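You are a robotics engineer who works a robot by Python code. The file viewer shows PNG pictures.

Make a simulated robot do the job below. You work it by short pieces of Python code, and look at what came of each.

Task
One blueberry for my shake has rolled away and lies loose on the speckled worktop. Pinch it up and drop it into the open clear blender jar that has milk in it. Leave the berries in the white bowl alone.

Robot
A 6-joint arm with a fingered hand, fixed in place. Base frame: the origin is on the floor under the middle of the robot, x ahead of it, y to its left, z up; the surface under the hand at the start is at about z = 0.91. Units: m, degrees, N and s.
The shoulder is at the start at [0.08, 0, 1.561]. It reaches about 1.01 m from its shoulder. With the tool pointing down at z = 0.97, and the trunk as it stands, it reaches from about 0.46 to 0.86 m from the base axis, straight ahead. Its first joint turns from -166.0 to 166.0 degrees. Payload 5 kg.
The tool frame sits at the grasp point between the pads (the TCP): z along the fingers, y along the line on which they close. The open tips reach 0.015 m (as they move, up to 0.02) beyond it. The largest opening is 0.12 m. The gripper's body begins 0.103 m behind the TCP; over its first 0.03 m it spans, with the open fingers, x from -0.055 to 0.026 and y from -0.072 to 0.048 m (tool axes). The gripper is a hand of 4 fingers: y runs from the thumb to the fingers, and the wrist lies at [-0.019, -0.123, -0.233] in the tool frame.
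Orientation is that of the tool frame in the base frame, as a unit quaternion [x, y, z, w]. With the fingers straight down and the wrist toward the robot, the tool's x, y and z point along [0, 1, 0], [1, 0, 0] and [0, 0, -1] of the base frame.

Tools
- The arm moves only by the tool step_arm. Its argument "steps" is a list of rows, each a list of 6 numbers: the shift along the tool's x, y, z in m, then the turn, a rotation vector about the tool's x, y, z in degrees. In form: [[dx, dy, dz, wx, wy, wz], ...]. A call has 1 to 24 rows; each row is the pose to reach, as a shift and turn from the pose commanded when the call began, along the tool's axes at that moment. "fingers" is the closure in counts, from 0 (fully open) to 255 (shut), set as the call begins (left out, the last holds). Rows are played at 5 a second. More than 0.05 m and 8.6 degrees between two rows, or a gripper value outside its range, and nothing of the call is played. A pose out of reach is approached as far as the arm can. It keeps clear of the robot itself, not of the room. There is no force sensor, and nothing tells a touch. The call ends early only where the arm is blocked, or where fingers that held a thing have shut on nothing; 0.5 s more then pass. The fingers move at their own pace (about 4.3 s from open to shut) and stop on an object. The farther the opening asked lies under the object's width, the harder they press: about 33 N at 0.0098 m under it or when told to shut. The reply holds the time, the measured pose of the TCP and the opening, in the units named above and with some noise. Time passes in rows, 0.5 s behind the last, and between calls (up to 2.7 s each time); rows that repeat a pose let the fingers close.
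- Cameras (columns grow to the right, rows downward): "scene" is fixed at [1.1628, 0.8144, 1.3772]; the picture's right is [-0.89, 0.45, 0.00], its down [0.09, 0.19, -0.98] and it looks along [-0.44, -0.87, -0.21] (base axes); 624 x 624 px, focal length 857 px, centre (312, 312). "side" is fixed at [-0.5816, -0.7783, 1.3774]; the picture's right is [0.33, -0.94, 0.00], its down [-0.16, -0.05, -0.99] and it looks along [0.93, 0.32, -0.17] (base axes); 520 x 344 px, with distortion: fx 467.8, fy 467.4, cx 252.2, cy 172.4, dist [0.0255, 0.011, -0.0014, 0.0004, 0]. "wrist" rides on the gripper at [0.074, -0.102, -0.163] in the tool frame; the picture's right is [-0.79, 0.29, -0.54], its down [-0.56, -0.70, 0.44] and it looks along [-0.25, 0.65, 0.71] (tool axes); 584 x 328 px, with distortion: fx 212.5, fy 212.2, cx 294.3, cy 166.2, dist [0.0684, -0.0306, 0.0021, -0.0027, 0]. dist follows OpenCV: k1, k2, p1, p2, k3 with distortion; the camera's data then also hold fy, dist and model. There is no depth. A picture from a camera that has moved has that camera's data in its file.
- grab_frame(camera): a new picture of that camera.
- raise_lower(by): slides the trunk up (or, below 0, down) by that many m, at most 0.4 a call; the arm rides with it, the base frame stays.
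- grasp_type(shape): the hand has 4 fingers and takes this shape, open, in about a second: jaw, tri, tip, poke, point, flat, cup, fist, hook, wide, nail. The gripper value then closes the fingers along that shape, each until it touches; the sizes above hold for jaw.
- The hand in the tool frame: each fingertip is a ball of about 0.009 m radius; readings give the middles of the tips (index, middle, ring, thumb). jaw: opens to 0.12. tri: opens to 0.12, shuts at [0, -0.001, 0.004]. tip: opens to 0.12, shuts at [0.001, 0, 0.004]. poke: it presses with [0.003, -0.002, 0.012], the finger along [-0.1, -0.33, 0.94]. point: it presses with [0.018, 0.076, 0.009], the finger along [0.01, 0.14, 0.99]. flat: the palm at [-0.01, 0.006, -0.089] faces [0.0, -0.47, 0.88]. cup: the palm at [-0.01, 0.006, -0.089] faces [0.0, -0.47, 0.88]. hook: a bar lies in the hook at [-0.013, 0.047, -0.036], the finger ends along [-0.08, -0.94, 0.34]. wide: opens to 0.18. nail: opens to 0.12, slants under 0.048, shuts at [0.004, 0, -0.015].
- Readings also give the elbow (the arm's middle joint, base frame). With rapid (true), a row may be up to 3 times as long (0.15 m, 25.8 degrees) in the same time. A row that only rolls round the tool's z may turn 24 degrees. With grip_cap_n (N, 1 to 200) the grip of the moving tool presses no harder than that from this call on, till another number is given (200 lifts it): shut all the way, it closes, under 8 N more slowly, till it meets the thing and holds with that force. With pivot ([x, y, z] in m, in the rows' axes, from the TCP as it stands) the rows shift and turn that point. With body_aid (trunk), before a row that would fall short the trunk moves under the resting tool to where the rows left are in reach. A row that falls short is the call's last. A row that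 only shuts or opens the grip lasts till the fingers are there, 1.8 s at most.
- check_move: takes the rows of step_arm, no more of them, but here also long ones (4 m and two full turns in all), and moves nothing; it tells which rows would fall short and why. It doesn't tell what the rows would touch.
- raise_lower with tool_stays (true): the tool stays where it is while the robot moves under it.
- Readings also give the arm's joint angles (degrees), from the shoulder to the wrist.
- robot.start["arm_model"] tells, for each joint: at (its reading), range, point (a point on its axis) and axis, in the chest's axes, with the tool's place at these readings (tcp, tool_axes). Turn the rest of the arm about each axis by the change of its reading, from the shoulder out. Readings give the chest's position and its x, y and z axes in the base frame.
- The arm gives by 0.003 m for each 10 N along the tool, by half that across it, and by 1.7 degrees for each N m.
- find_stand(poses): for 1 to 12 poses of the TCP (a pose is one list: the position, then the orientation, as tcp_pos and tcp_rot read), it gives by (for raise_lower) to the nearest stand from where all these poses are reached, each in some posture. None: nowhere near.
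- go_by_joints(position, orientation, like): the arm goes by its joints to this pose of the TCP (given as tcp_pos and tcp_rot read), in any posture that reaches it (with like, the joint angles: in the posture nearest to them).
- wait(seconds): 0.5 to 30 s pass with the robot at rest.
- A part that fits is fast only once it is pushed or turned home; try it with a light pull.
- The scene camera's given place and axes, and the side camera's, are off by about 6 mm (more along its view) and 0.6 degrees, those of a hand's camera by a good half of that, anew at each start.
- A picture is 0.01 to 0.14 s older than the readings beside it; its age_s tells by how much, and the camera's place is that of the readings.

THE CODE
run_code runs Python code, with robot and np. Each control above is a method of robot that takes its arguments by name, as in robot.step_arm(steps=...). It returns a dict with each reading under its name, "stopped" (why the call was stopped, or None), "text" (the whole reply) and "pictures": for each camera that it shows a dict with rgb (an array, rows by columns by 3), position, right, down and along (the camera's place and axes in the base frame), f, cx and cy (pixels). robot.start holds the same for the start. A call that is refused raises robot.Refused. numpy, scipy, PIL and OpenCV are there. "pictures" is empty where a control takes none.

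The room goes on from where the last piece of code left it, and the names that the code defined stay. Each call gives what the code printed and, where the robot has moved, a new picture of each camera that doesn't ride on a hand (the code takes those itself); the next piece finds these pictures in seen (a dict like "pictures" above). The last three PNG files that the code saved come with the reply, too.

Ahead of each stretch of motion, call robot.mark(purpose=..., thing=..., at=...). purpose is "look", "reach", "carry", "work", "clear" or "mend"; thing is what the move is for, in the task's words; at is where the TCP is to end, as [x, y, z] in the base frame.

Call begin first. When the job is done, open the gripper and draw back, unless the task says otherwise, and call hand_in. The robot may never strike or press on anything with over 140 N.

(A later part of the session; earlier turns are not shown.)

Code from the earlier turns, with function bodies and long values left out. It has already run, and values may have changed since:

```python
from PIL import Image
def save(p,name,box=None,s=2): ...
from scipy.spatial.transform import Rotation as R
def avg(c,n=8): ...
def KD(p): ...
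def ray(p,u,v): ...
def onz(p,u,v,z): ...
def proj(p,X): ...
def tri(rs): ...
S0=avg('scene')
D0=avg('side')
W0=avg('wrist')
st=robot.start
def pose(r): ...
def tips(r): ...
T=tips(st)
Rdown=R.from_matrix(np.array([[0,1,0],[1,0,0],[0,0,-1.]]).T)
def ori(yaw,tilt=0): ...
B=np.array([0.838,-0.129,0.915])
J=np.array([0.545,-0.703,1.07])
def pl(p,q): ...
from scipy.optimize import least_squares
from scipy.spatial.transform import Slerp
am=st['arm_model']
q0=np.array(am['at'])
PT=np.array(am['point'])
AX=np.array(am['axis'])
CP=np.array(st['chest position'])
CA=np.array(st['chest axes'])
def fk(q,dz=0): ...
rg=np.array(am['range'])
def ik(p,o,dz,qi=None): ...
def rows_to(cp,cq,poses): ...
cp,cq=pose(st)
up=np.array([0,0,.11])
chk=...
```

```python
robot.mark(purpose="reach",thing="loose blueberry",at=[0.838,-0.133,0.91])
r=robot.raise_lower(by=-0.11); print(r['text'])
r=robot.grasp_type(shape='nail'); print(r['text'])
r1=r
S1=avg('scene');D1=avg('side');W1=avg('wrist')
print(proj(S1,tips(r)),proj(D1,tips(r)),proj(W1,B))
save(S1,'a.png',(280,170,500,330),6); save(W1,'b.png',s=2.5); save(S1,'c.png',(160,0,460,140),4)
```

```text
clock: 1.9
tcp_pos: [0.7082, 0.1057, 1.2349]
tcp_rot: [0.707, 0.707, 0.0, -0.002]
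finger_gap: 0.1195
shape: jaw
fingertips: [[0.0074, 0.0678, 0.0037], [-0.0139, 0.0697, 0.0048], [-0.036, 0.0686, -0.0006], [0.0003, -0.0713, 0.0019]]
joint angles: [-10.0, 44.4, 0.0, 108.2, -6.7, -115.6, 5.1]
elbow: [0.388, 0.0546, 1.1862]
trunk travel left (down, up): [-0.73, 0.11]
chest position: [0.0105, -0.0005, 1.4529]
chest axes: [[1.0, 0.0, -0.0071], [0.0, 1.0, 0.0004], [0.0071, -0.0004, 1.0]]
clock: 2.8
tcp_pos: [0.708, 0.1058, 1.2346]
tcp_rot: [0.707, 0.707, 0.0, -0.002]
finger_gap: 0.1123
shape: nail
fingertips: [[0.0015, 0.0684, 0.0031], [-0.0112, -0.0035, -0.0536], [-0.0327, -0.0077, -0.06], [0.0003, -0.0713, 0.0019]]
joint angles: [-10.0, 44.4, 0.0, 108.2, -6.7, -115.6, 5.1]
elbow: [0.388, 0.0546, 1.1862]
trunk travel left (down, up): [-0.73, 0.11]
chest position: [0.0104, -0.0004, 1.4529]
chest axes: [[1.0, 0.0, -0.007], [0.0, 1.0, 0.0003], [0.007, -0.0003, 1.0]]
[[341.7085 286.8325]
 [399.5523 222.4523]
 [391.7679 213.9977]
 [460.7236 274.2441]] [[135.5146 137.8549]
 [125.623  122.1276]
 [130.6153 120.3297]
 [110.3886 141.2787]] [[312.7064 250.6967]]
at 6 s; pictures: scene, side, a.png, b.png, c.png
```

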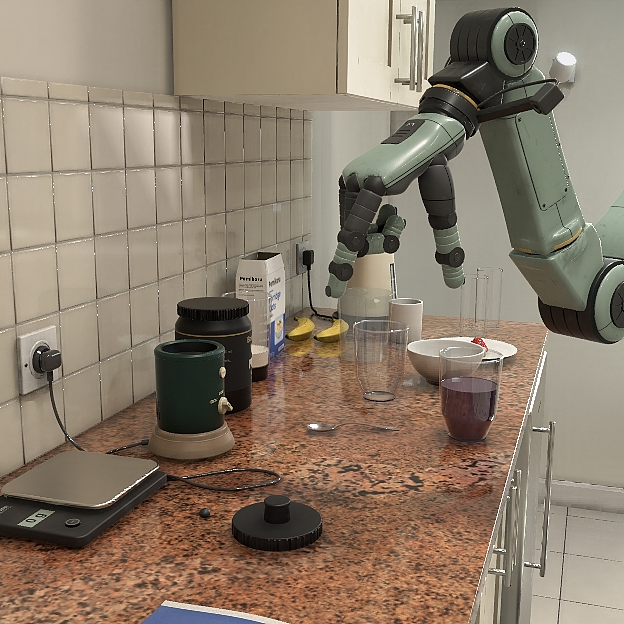

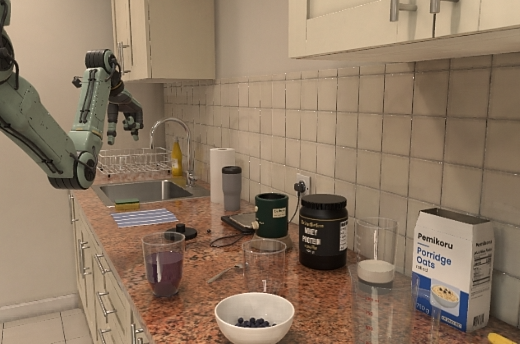

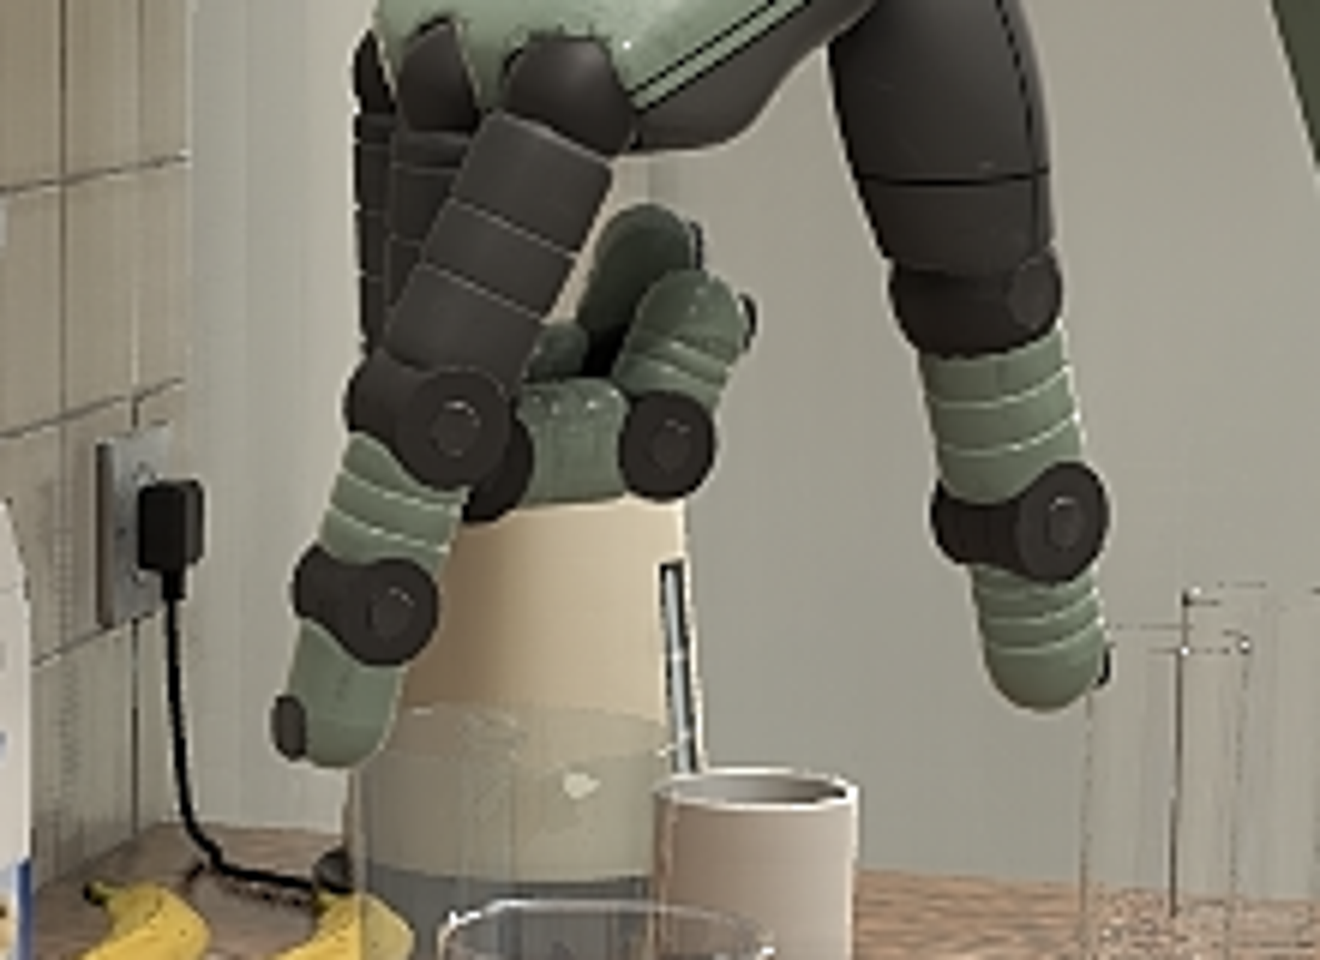

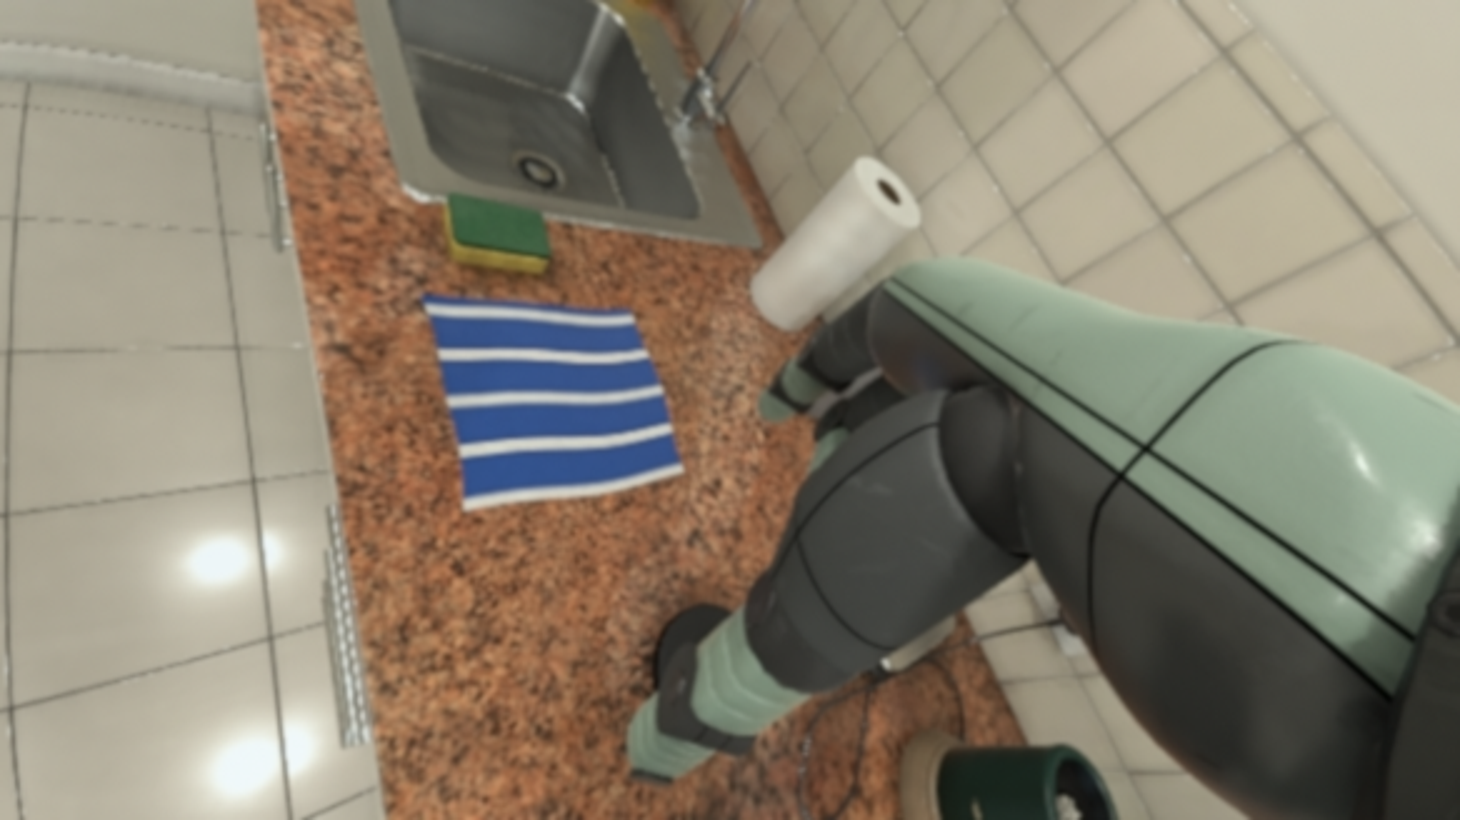

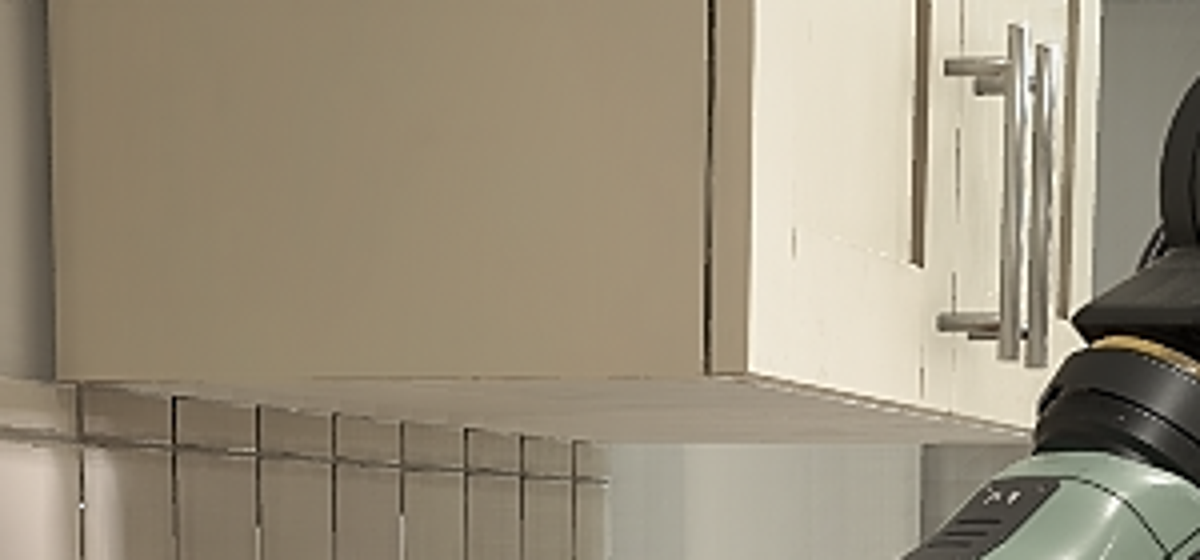

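```python
B,_=tri([ray(S0,204.6+5.2,513.1-4.3),ray(D0,209,231.1-.5)]);print(B,_)
cp,cq=pose(r1)
def bez(P,t):
    P=np.array(P,float)
    while len(P)>1: P=P[:-1]*(1-t)+P[1:]*t
    return P[0]
def path(ctrl,q1,n,ease=True,q_from=None):
    ts=np.linspace(0,1,400); X=np.array([bez(ctrl,t) for t in ts]); L=np.r_[0,np.cumsum(np.linalg.norm(np.diff(X,axis=0),axis=1))]
    sl=Slerp([0,1],R.concatenate([cq if q_from is None else q_from,q1])); out=[]
    for i in range(1,n+1):
        u=i/n; s=u*u*(3-2*u) if ease else u
        out.append((bez(ctrl,np.interp(s*L[-1],L,ts)),sl(s)))
    return out
def go(poses,**k):
    global cp,cq
    r=robot.step_arm(steps=rows_to(cp,cq,poses),**k)
    cp,cq=np.array(poses[-1][0]),poses[-1][1]
    print(r['text'],'\nstopped',r['stopped'],'cmd',cp); return r
QG=ori(-10)
H=B-QG.apply([.004,0,0]); H[2]=0.94
r2=go(path([cp,H+[0,0,.13],H],QG,19),fingers=197)
S2=avg('scene');D2=avg('side');W2=avg('wrist')
print(tips(r2)[[0,3]],proj(S2,tips(r2)[[0,3]]),proj(D2,tips(r2)[[0,3]]),proj(W2,tips(r2)[[0,3]]),proj(W2,B))
save(S2,'a.png',(150,430,270,530),10); save(D2,'b.png',(180,195,240,245),18); save(W2,'c.png',(240,150,360,250),10)
```

```text
[ 0.8307 -0.1325  0.9158] [np.float64(0.0002501970981485691), np.float64(0.00025019709814866835)]
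clock: 12.6
tcp_pos: [0.8291, -0.1366, 0.9406]
tcp_rot: [0.766, 0.643, 0.0, 0.004]
finger_gap: 0.027
shape: nail
fingertips: [[0.0043, 0.0227, -0.0138], [-0.0118, -0.0043, -0.0551], [-0.0326, -0.0079, -0.0647], [0.0031, -0.024, -0.0177]]
joint angles: [12.1, 39.3, 0.0, 60.1, 1.2, -61.7, -2.4]
elbow: [0.3605, -0.0618, 1.1582]
joints allow a turn about the tool's z of: [60.0, -40.0]
trunk travel left (down, up): [-0.73, 0.11]
chest position: [0.0108, -0.0006, 1.4529]
chest axes: [[1.0, 0.0, -0.0073], [0.0, 1.0, 0.0005], [0.0073, -0.0005, 1.0]] 
stopped None cmd [ 0.83   -0.1364  0.94  ]
[[ 0.8521 -0.1362  0.9545]
 [ 0.8059 -0.1293  0.9581]] [[191.3158 481.5721]
 [228.474  474.1838]] [[212.3447 218.2316]
 [204.8387 220.4163]] [[304.9033 186.2036]
 [294.0304 229.6214]] [[277.4389 216.7888]]
at 13 s; pictures: scene, side, a.png, b.png, c.png
```

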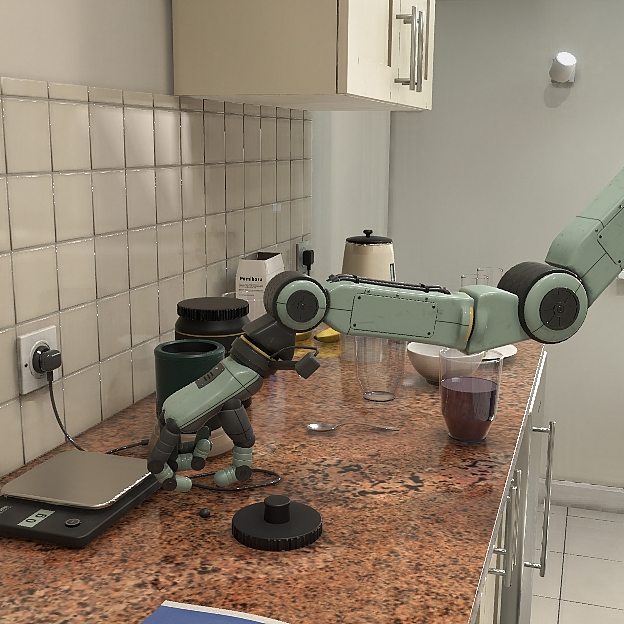

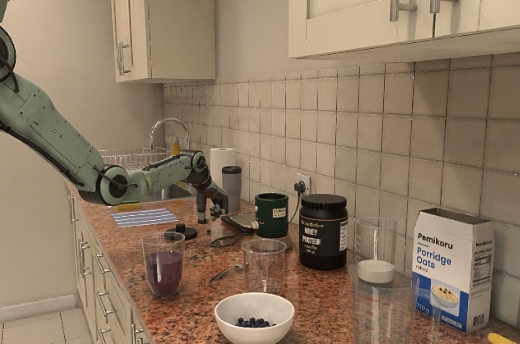

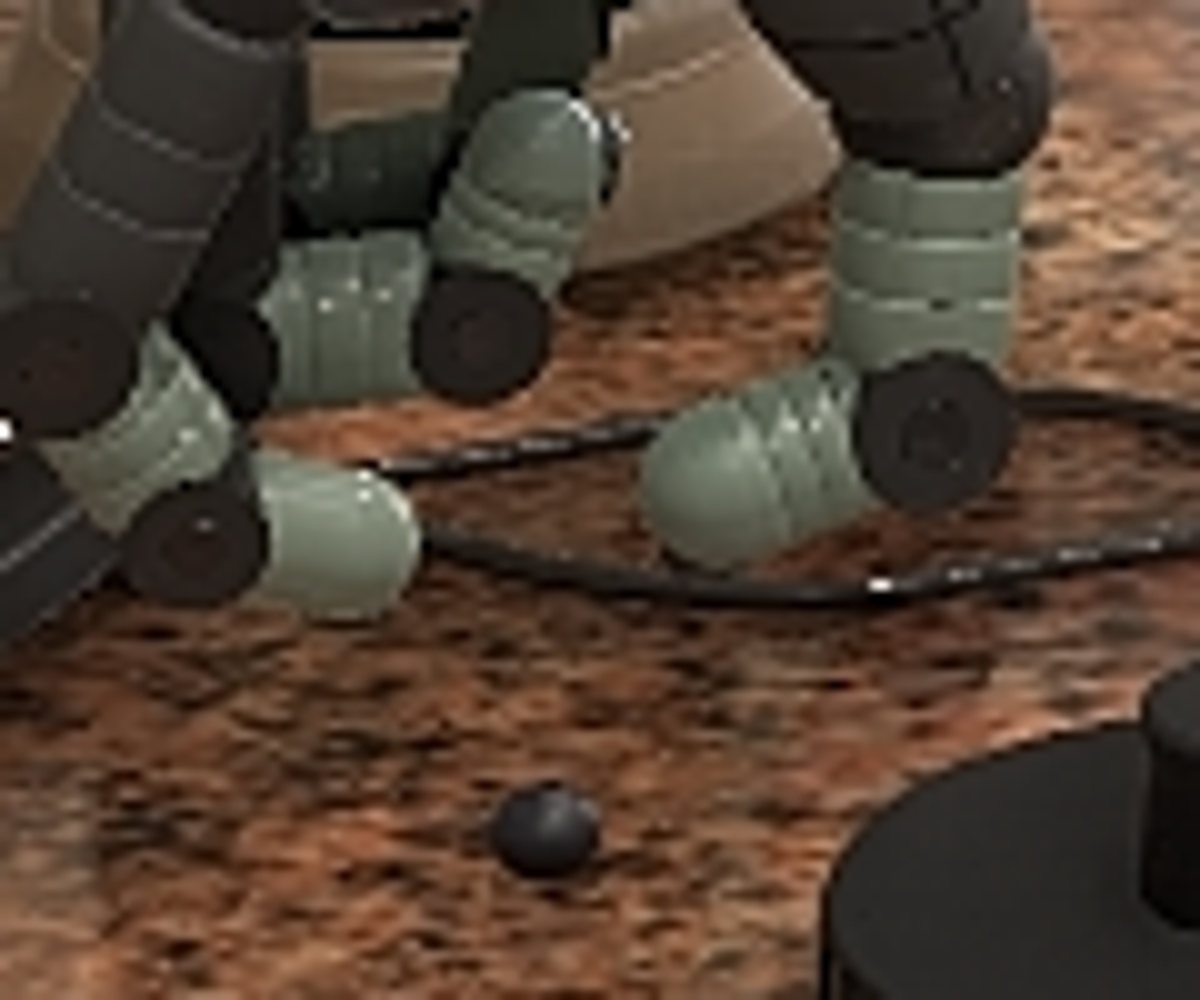

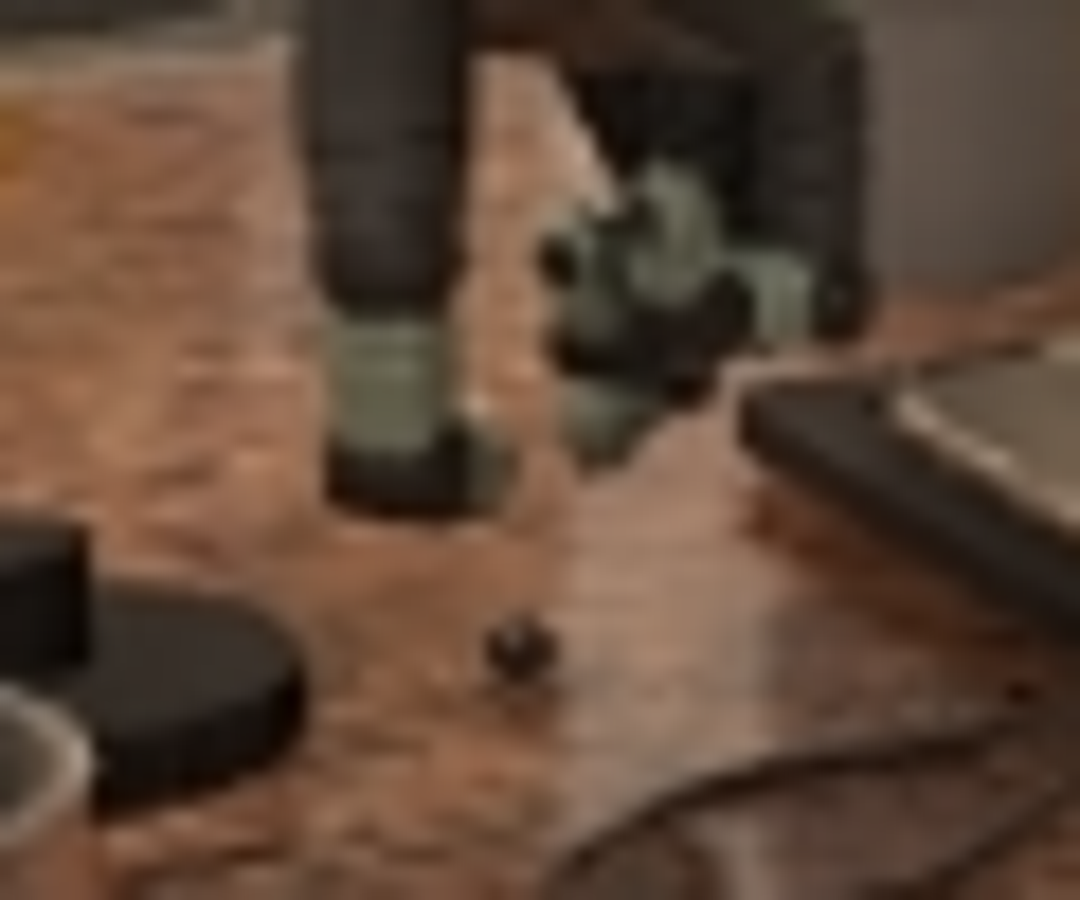

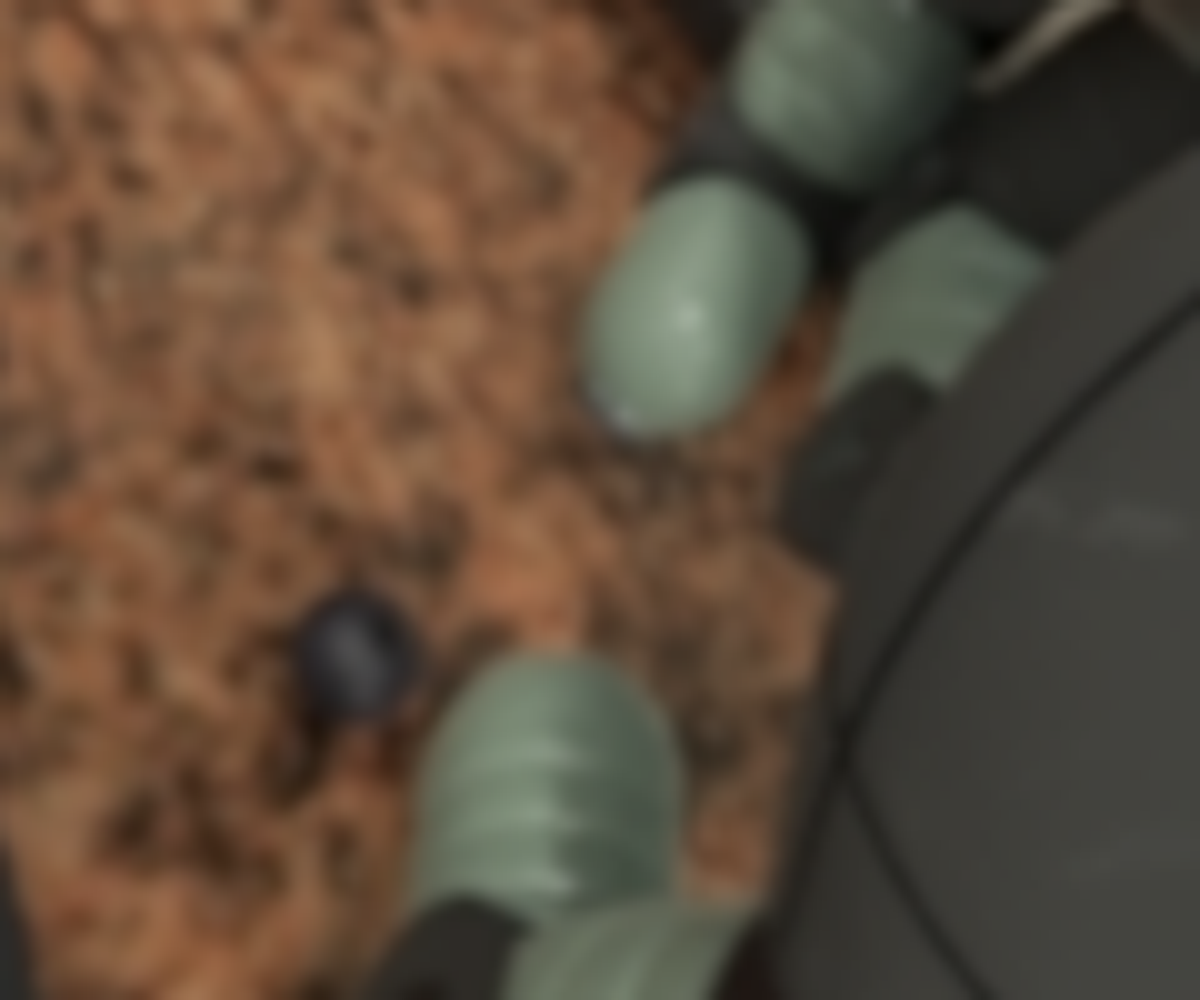

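```python
from PIL import ImageDraw
def overlay(p,name,box,s,circ):
    im=Image.fromarray(np.clip((p['rgb']/255.)**0.7*255,0,255).astype(np.uint8)).crop(box); im=im.resize((im.width*s,im.height*s),Image.BICUBIC); d=ImageDraw.Draw(im)
    for u,v,r_ in circ:
        x,y=(u-box[0])*s,(v-box[1])*s; d.ellipse([x-r_*s,y-r_*s,x+r_*s,y+r_*s],outline=(0,255,255)); d.point([x,y],fill=(255,255,0))
    im.save(name)
rs=[robot.grab_frame(camera='side') for _ in range(2)]; print(rs[0].keys())
obs=dict(S=[(184.6,484.5),(222.3,478.4),(204.6,513.1)],D=[(213.2,218.3),(205.6,220.8),(208.9,231.2)],W=[(306.5,185.5),(295.5,227.7),(275.7,215.6)])
cams=dict(S=S2,D=D2,W=W2); T2=tips(r2)[[0,3]]
rays={}
for k in obs:
    off=(np.array(obs[k][:2])-proj(cams[k],T2)); print(k,off)
    rays[k]=ray(cams[k],*(np.array(obs[k][2])-off.mean(0)))
for ks in ['SD','SW','DW','SDW']: print(ks,tri([rays[k] for k in ks]))
print('mid',T2.mean(0))
overlay(S2,'a.png',(165,460,245,525),15,[(*obs['S'][0],7.4),(*obs['S'][1],8.4),(*obs['S'][2],5.3)])
overlay(W2,'b.png',(260,165,330,250),13,[(*obs['W'][0],8.6),(*obs['W'][1],12.3),(*obs['W'][2],6.3)])
```

```text
dict_keys(['stopped', 'text', 'taken', 'pictures'])
S [[-6.7158  2.9279]
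 [-6.174   4.2162]]
D [[0.8553 0.0684]
 [0.7613 0.3837]]
W [[ 1.5967 -0.7036]
 [ 1.4696 -1.9214]]
SD (array([ 0.8295, -0.13  ,  0.9151]), [np.float64(0.000379387968660633), np.float64(0.0003793879686606739)])
SW (array([ 0.8297, -0.1293,  0.9155]), [np.float64(0.00035621063700094313), np.float64(0.00035621063700097766)])
DW (array([ 0.8299, -0.1295,  0.9146]), [np.float64(6.836216153473381e-05), np.float64(6.836216153481765e-05)])
SDW (array([ 0.8297, -0.1297,  0.915 ]), [np.float64(0.0005498307511244397), np.float64(0.00033141118031283003), np.float64(0.00035377234501641726)])
mid [ 0.829  -0.1327  0.9563]
at 13 s; pictures: a.png, b.png
```

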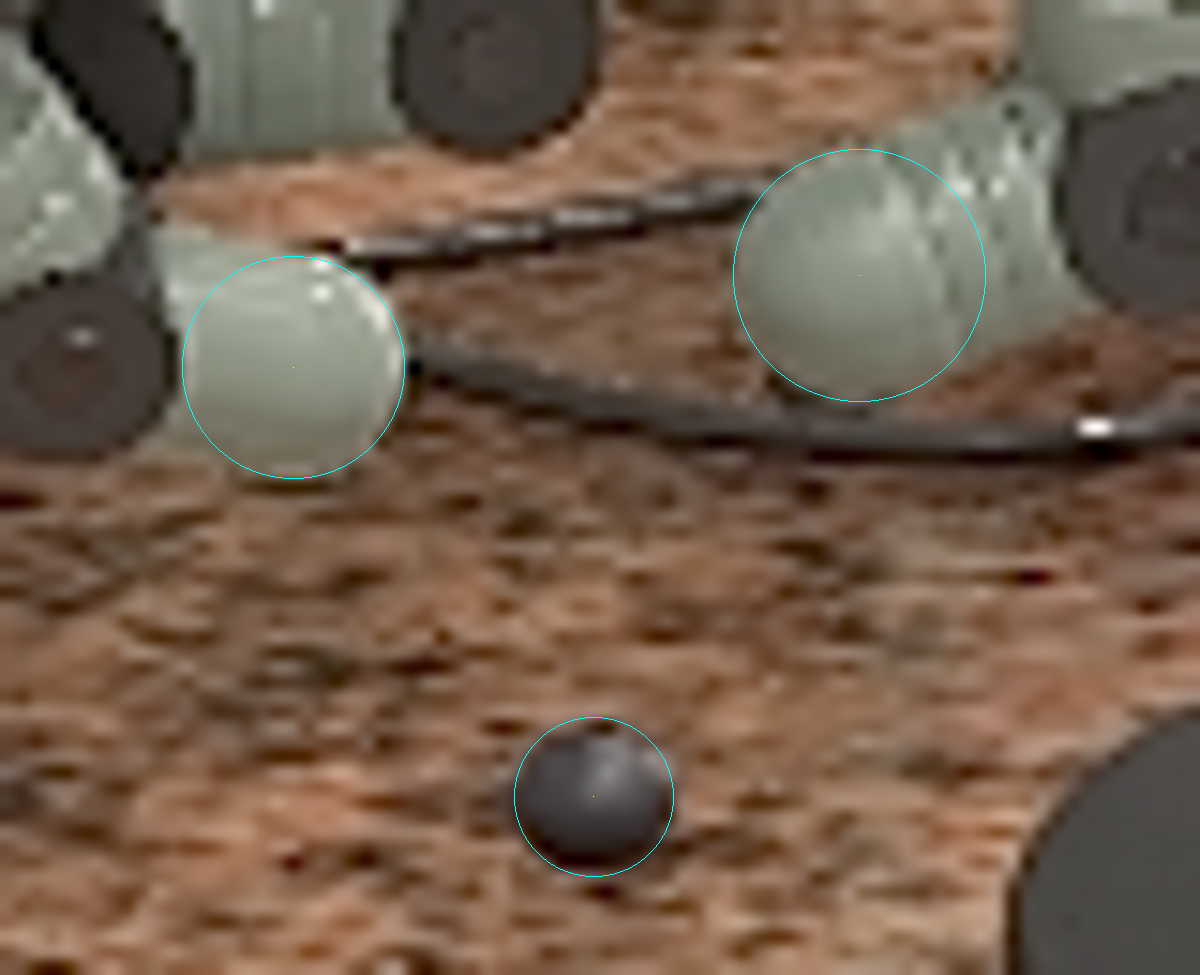

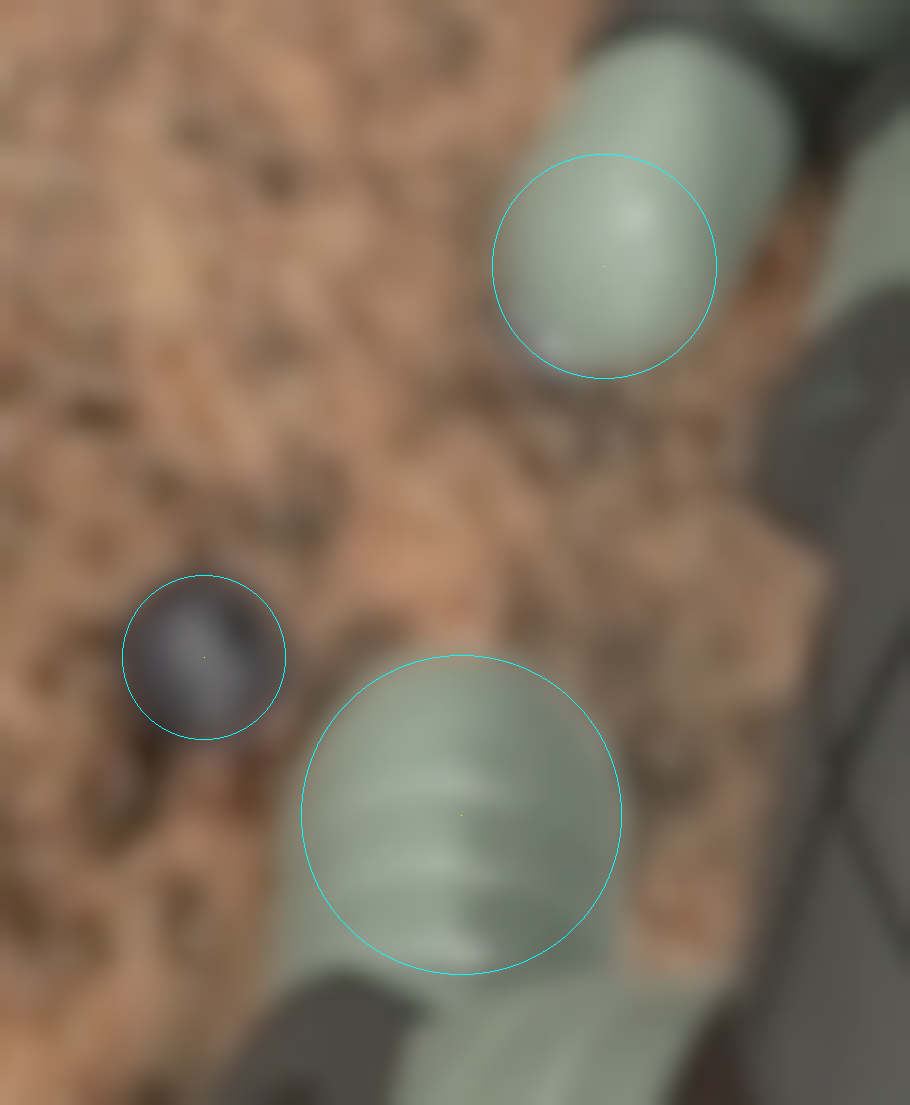

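```python
B=np.array([0.8297,-0.1297,0.915])
QG=ori(-3)
mid_tool=np.array([.0037,-.0006,-.0157])
err=T2.mean(0)-(cp+cq.apply(mid_tool)); print(err)
G=B+QG.apply([0,-.0006,0])+[0,0,.0051]-err-QG.apply(mid_tool); print(G)
G1=G+[0,0,.0025]
r3=go(path([cp,G1+[0,0,.02],G1],QG,6))
def look(r,Sbox=(165,470,245,535),Wbox=(260,165,330,250),Dbox=(185,210,235,245)):
    S,D,W=avg('scene'),avg('side'),avg('wrist'); T=tips(r)[[0,3]]
    s=proj(S,np.r_[T,[B]])+[-6.45,3.57]; d=proj(D,np.r_[T,[B]])+[.8,.23]; w=proj(W,np.r_[T,[B]])+[1.53,-1.31]
    print(T,T.mean(0),'\n',s,d,w)
    overlay(S,'a.png',Sbox,15,[(*s[0],7.4),(*s[1],8.4),(*s[2],5.3)])
    overlay(W,'b.png',Wbox,13,[(*w[0],8.6),(*w[1],12.3),(*w[2],7.2)])
    overlay(D,'c.png',Dbox,20,[(*d[0],2.6),(*d[1],3),(*d[2],2)])
    return S,D,W
S3,D3,W3=look(r3)
```

```text
[-0.001  -0.0001  0.0006]
[ 0.8305 -0.1333  0.9038]
clock: 14.3
tcp_pos: [0.8304, -0.133, 0.9075]
tcp_rot: [0.725, 0.689, 0.0, 0.002]
finger_gap: 0.027
shape: nail
fingertips: [[0.0043, 0.0227, -0.0138], [-0.0118, -0.0043, -0.0551], [-0.0326, -0.0079, -0.0647], [0.0031, -0.024, -0.0177]]
joint angles: [13.2, 40.5, 0.0, 52.3, 7.4, -55.9, -12.5]
elbow: [0.3675, -0.0652, 1.1648]
joints allow a turn about the tool's z of: [60.0, -30.0]
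trunk travel left (down, up): [-0.73, 0.11]
chest position: [0.0107, -0.0005, 1.4529]
chest axes: [[1.0, 0.0, -0.0073], [0.0, 1.0, 0.0004], [0.0073, -0.0004, 1.0]] 
stopped None cmd [ 0.8305 -0.1333  0.9063]
[[ 0.8533 -0.1298  0.9214]
 [ 0.8065 -0.1286  0.9251]] [ 0.8299 -0.1292  0.9232] 
 [[186.4694 512.399 ]
 [222.2722 502.7568]
 [204.7063 513.5256]] [[211.7174 227.4949]
 [205.7039 230.0615]
 [208.892  231.1134]] [[305.1496 183.8024]
 [294.01   227.0906]
 [295.3908 206.7527]]
at 14 s; pictures: scene, side, a.png, b.png, c.png
```

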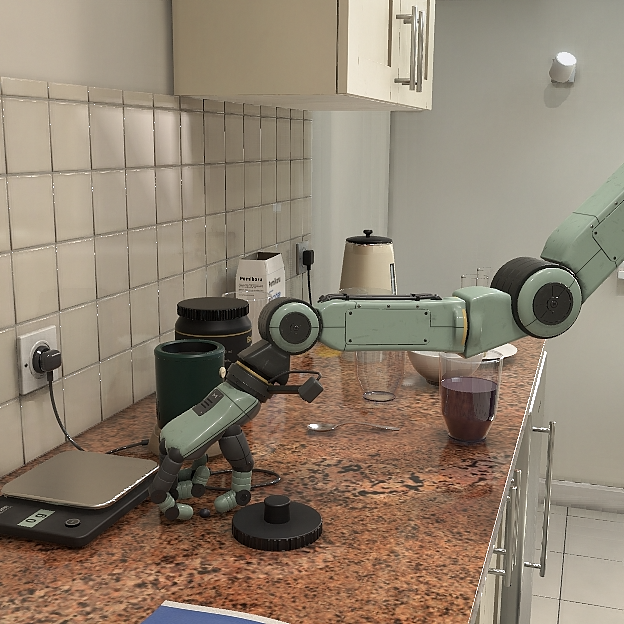

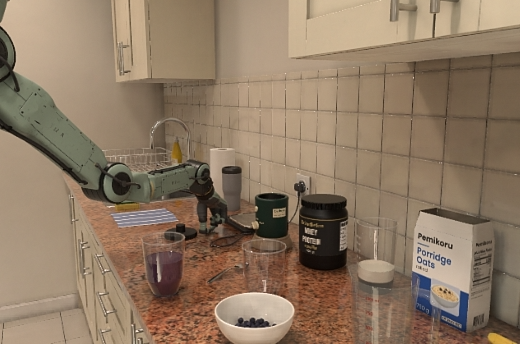

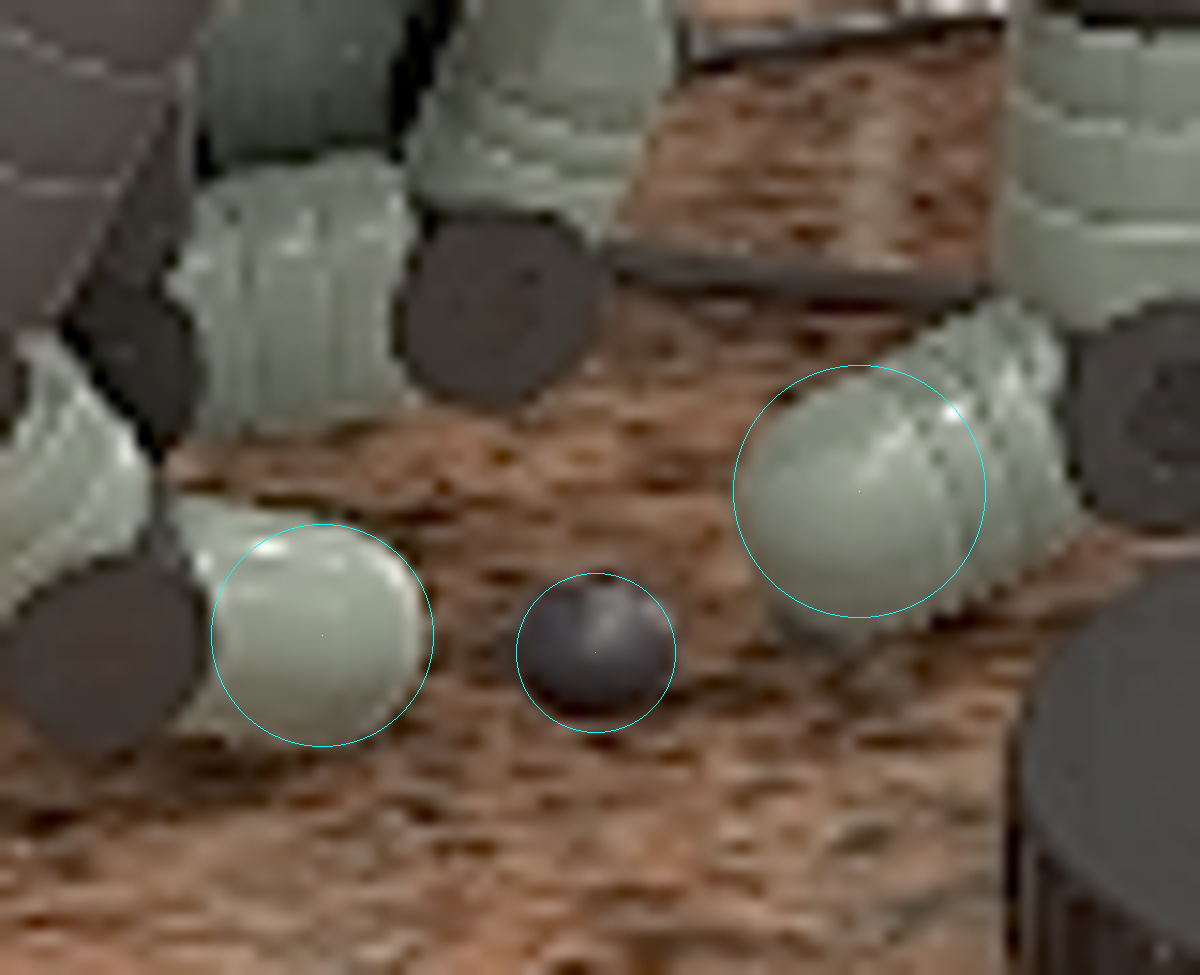

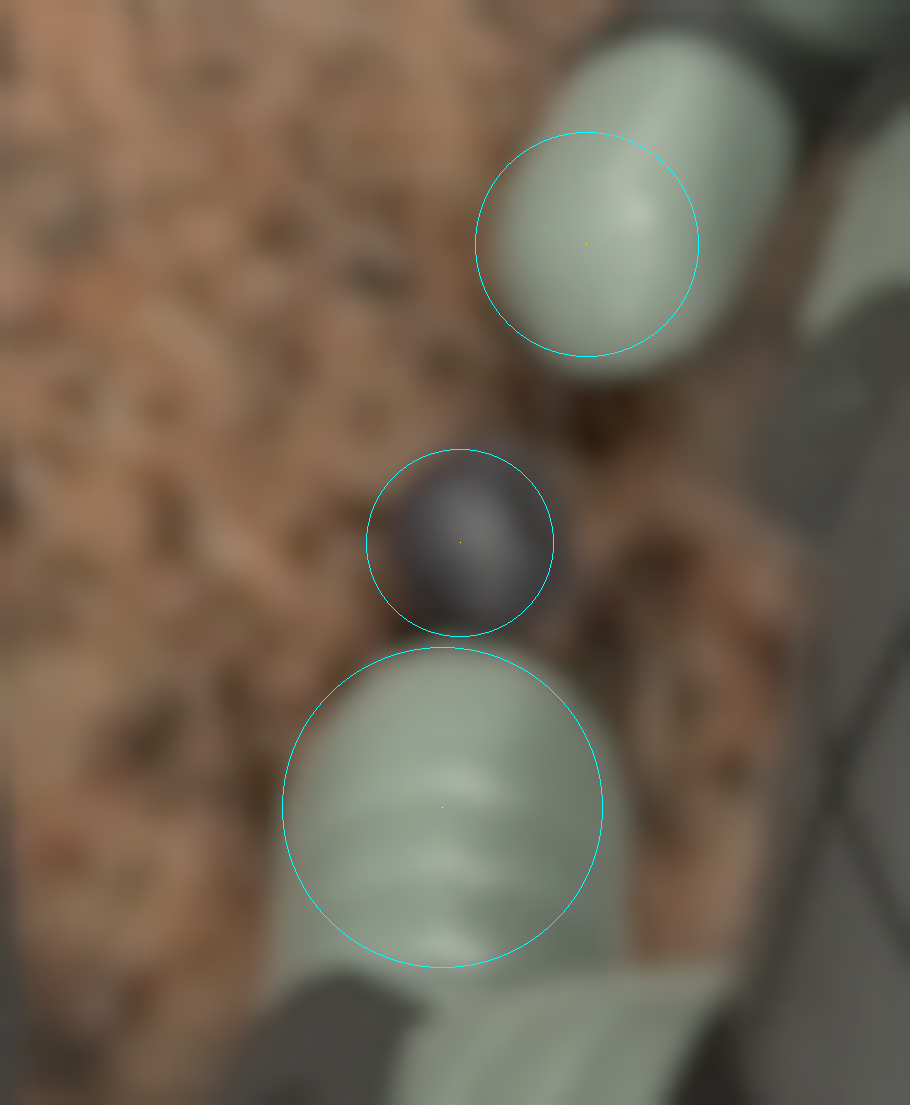

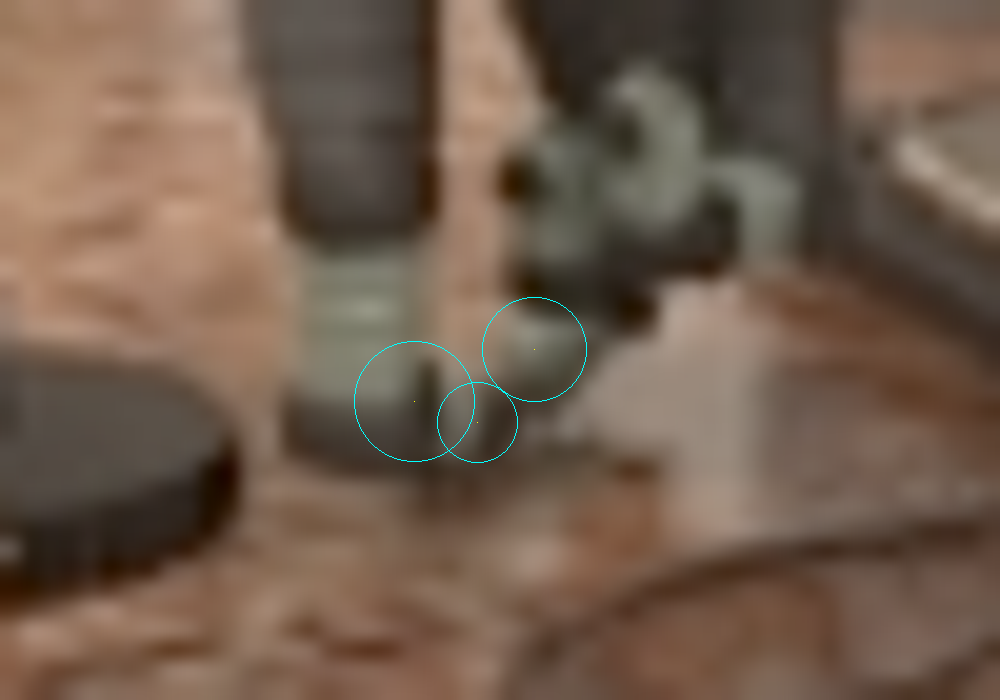

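```python
obs=dict(S=[(186.0,512.3),(222.4,503.6),(204.6,513.1)],W=[(306.5,185.5),(295.5,227.7),(296.8,206.5)])
cams=dict(S=S3,W=W3); T3=tips(r3)[[0,3]]; rays={}
for k in obs:
    off=(np.array(obs[k][:2])-proj(cams[k],T3)); rays[k]=ray(cams[k],*(np.array(obs[k][2])-off.mean(0)))
B3,e=tri(list(rays.values())); d=B3-T3.mean(0); print(B3,e,d)
d=0.65*d+0.35*(B-T3.mean(0))+QG.apply([0,-.0006,0])+[0,0,.0049]; print(d)
assert np.linalg.norm(d)<0.005
r4=go([(cp+0.6*d,QG),(cp+d,QG)])
r5=go([(cp,QG)],fingers=255,grip_cap_n=3)
S5,D5,W5=look(r5)
```

```text
[ 0.83   -0.1286  0.9166] [np.float64(4.8644784369801996e-05), np.float64(4.864478436983377e-05)] [ 0.0001  0.0007 -0.0067]
[-0.0006  0.0003 -0.0023]
clock: 15.1
tcp_pos: [0.8294, -0.1331, 0.9044]
tcp_rot: [0.725, 0.689, 0.0, 0.002]
finger_gap: 0.027
shape: nail
fingertips: [[0.0037, 0.0218, -0.015], [-0.0118, -0.0043, -0.0551], [-0.0326, -0.0079, -0.0647], [0.0031, -0.024, -0.0177]]
joint angles: [13.2, 40.3, 0.0, 52.1, 7.5, -55.6, -12.5]
elbow: [0.3659, -0.0666, 1.168]
joints allow a turn about the tool's z of: [60.0, -30.0]
trunk travel left (down, up): [-0.73, 0.11]
chest position: [0.0107, -0.0006, 1.4529]
chest axes: [[1.0, 0.0, -0.0072], [0.0, 1.0, 0.0005], [0.0072, -0.0005, 1.0]] 
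stopped None cmd [ 0.83  -0.133  0.904]
clock: 16.6
tcp_pos: [0.8294, -0.1328, 0.9044]
tcp_rot: [0.725, 0.689, 0.0, 0.002]
finger_gap: 0.007
shape: nail
fingertips: [[0.0051, 0.0107, -0.0141], [-0.0121, -0.004, -0.0593], [-0.0333, -0.0078, -0.0694], [0.0026, -0.0171, -0.0173]]
joint angles: [13.2, 40.3, 0.0, 52.1, 7.5, -55.6, -12.5]
elbow: [0.3659, -0.0666, 1.168]
joints allow a turn about the tool's z of: [60.0, -30.0]
trunk travel left (down, up): [-0.73, 0.11]
chest position: [0.0109, -0.0006, 1.4529]
chest axes: [[1.0, 0.0, -0.0074], [0.0, 1.0, 0.0005], [0.0074, -0.0005, 1.0]] 
stopped None cmd [ 0.83  -0.133  0.904]
[[ 0.8403 -0.1282  0.9185]
 [ 0.8124 -0.1293  0.9216]] [ 0.8264 -0.1287  0.9201] 
 [[196.9488 513.0108]
 [217.7509 506.037 ]
 [204.7063 513.5256]] [[209.7601 229.2466]
 [206.6274 230.6021]
 [208.892  231.1134]] [[300.9539 194.2704]
 [296.3052 221.121 ]
 [297.3828 205.9797]]
at 17 s; pictures: scene, side, a.png, b.png, c.png
```

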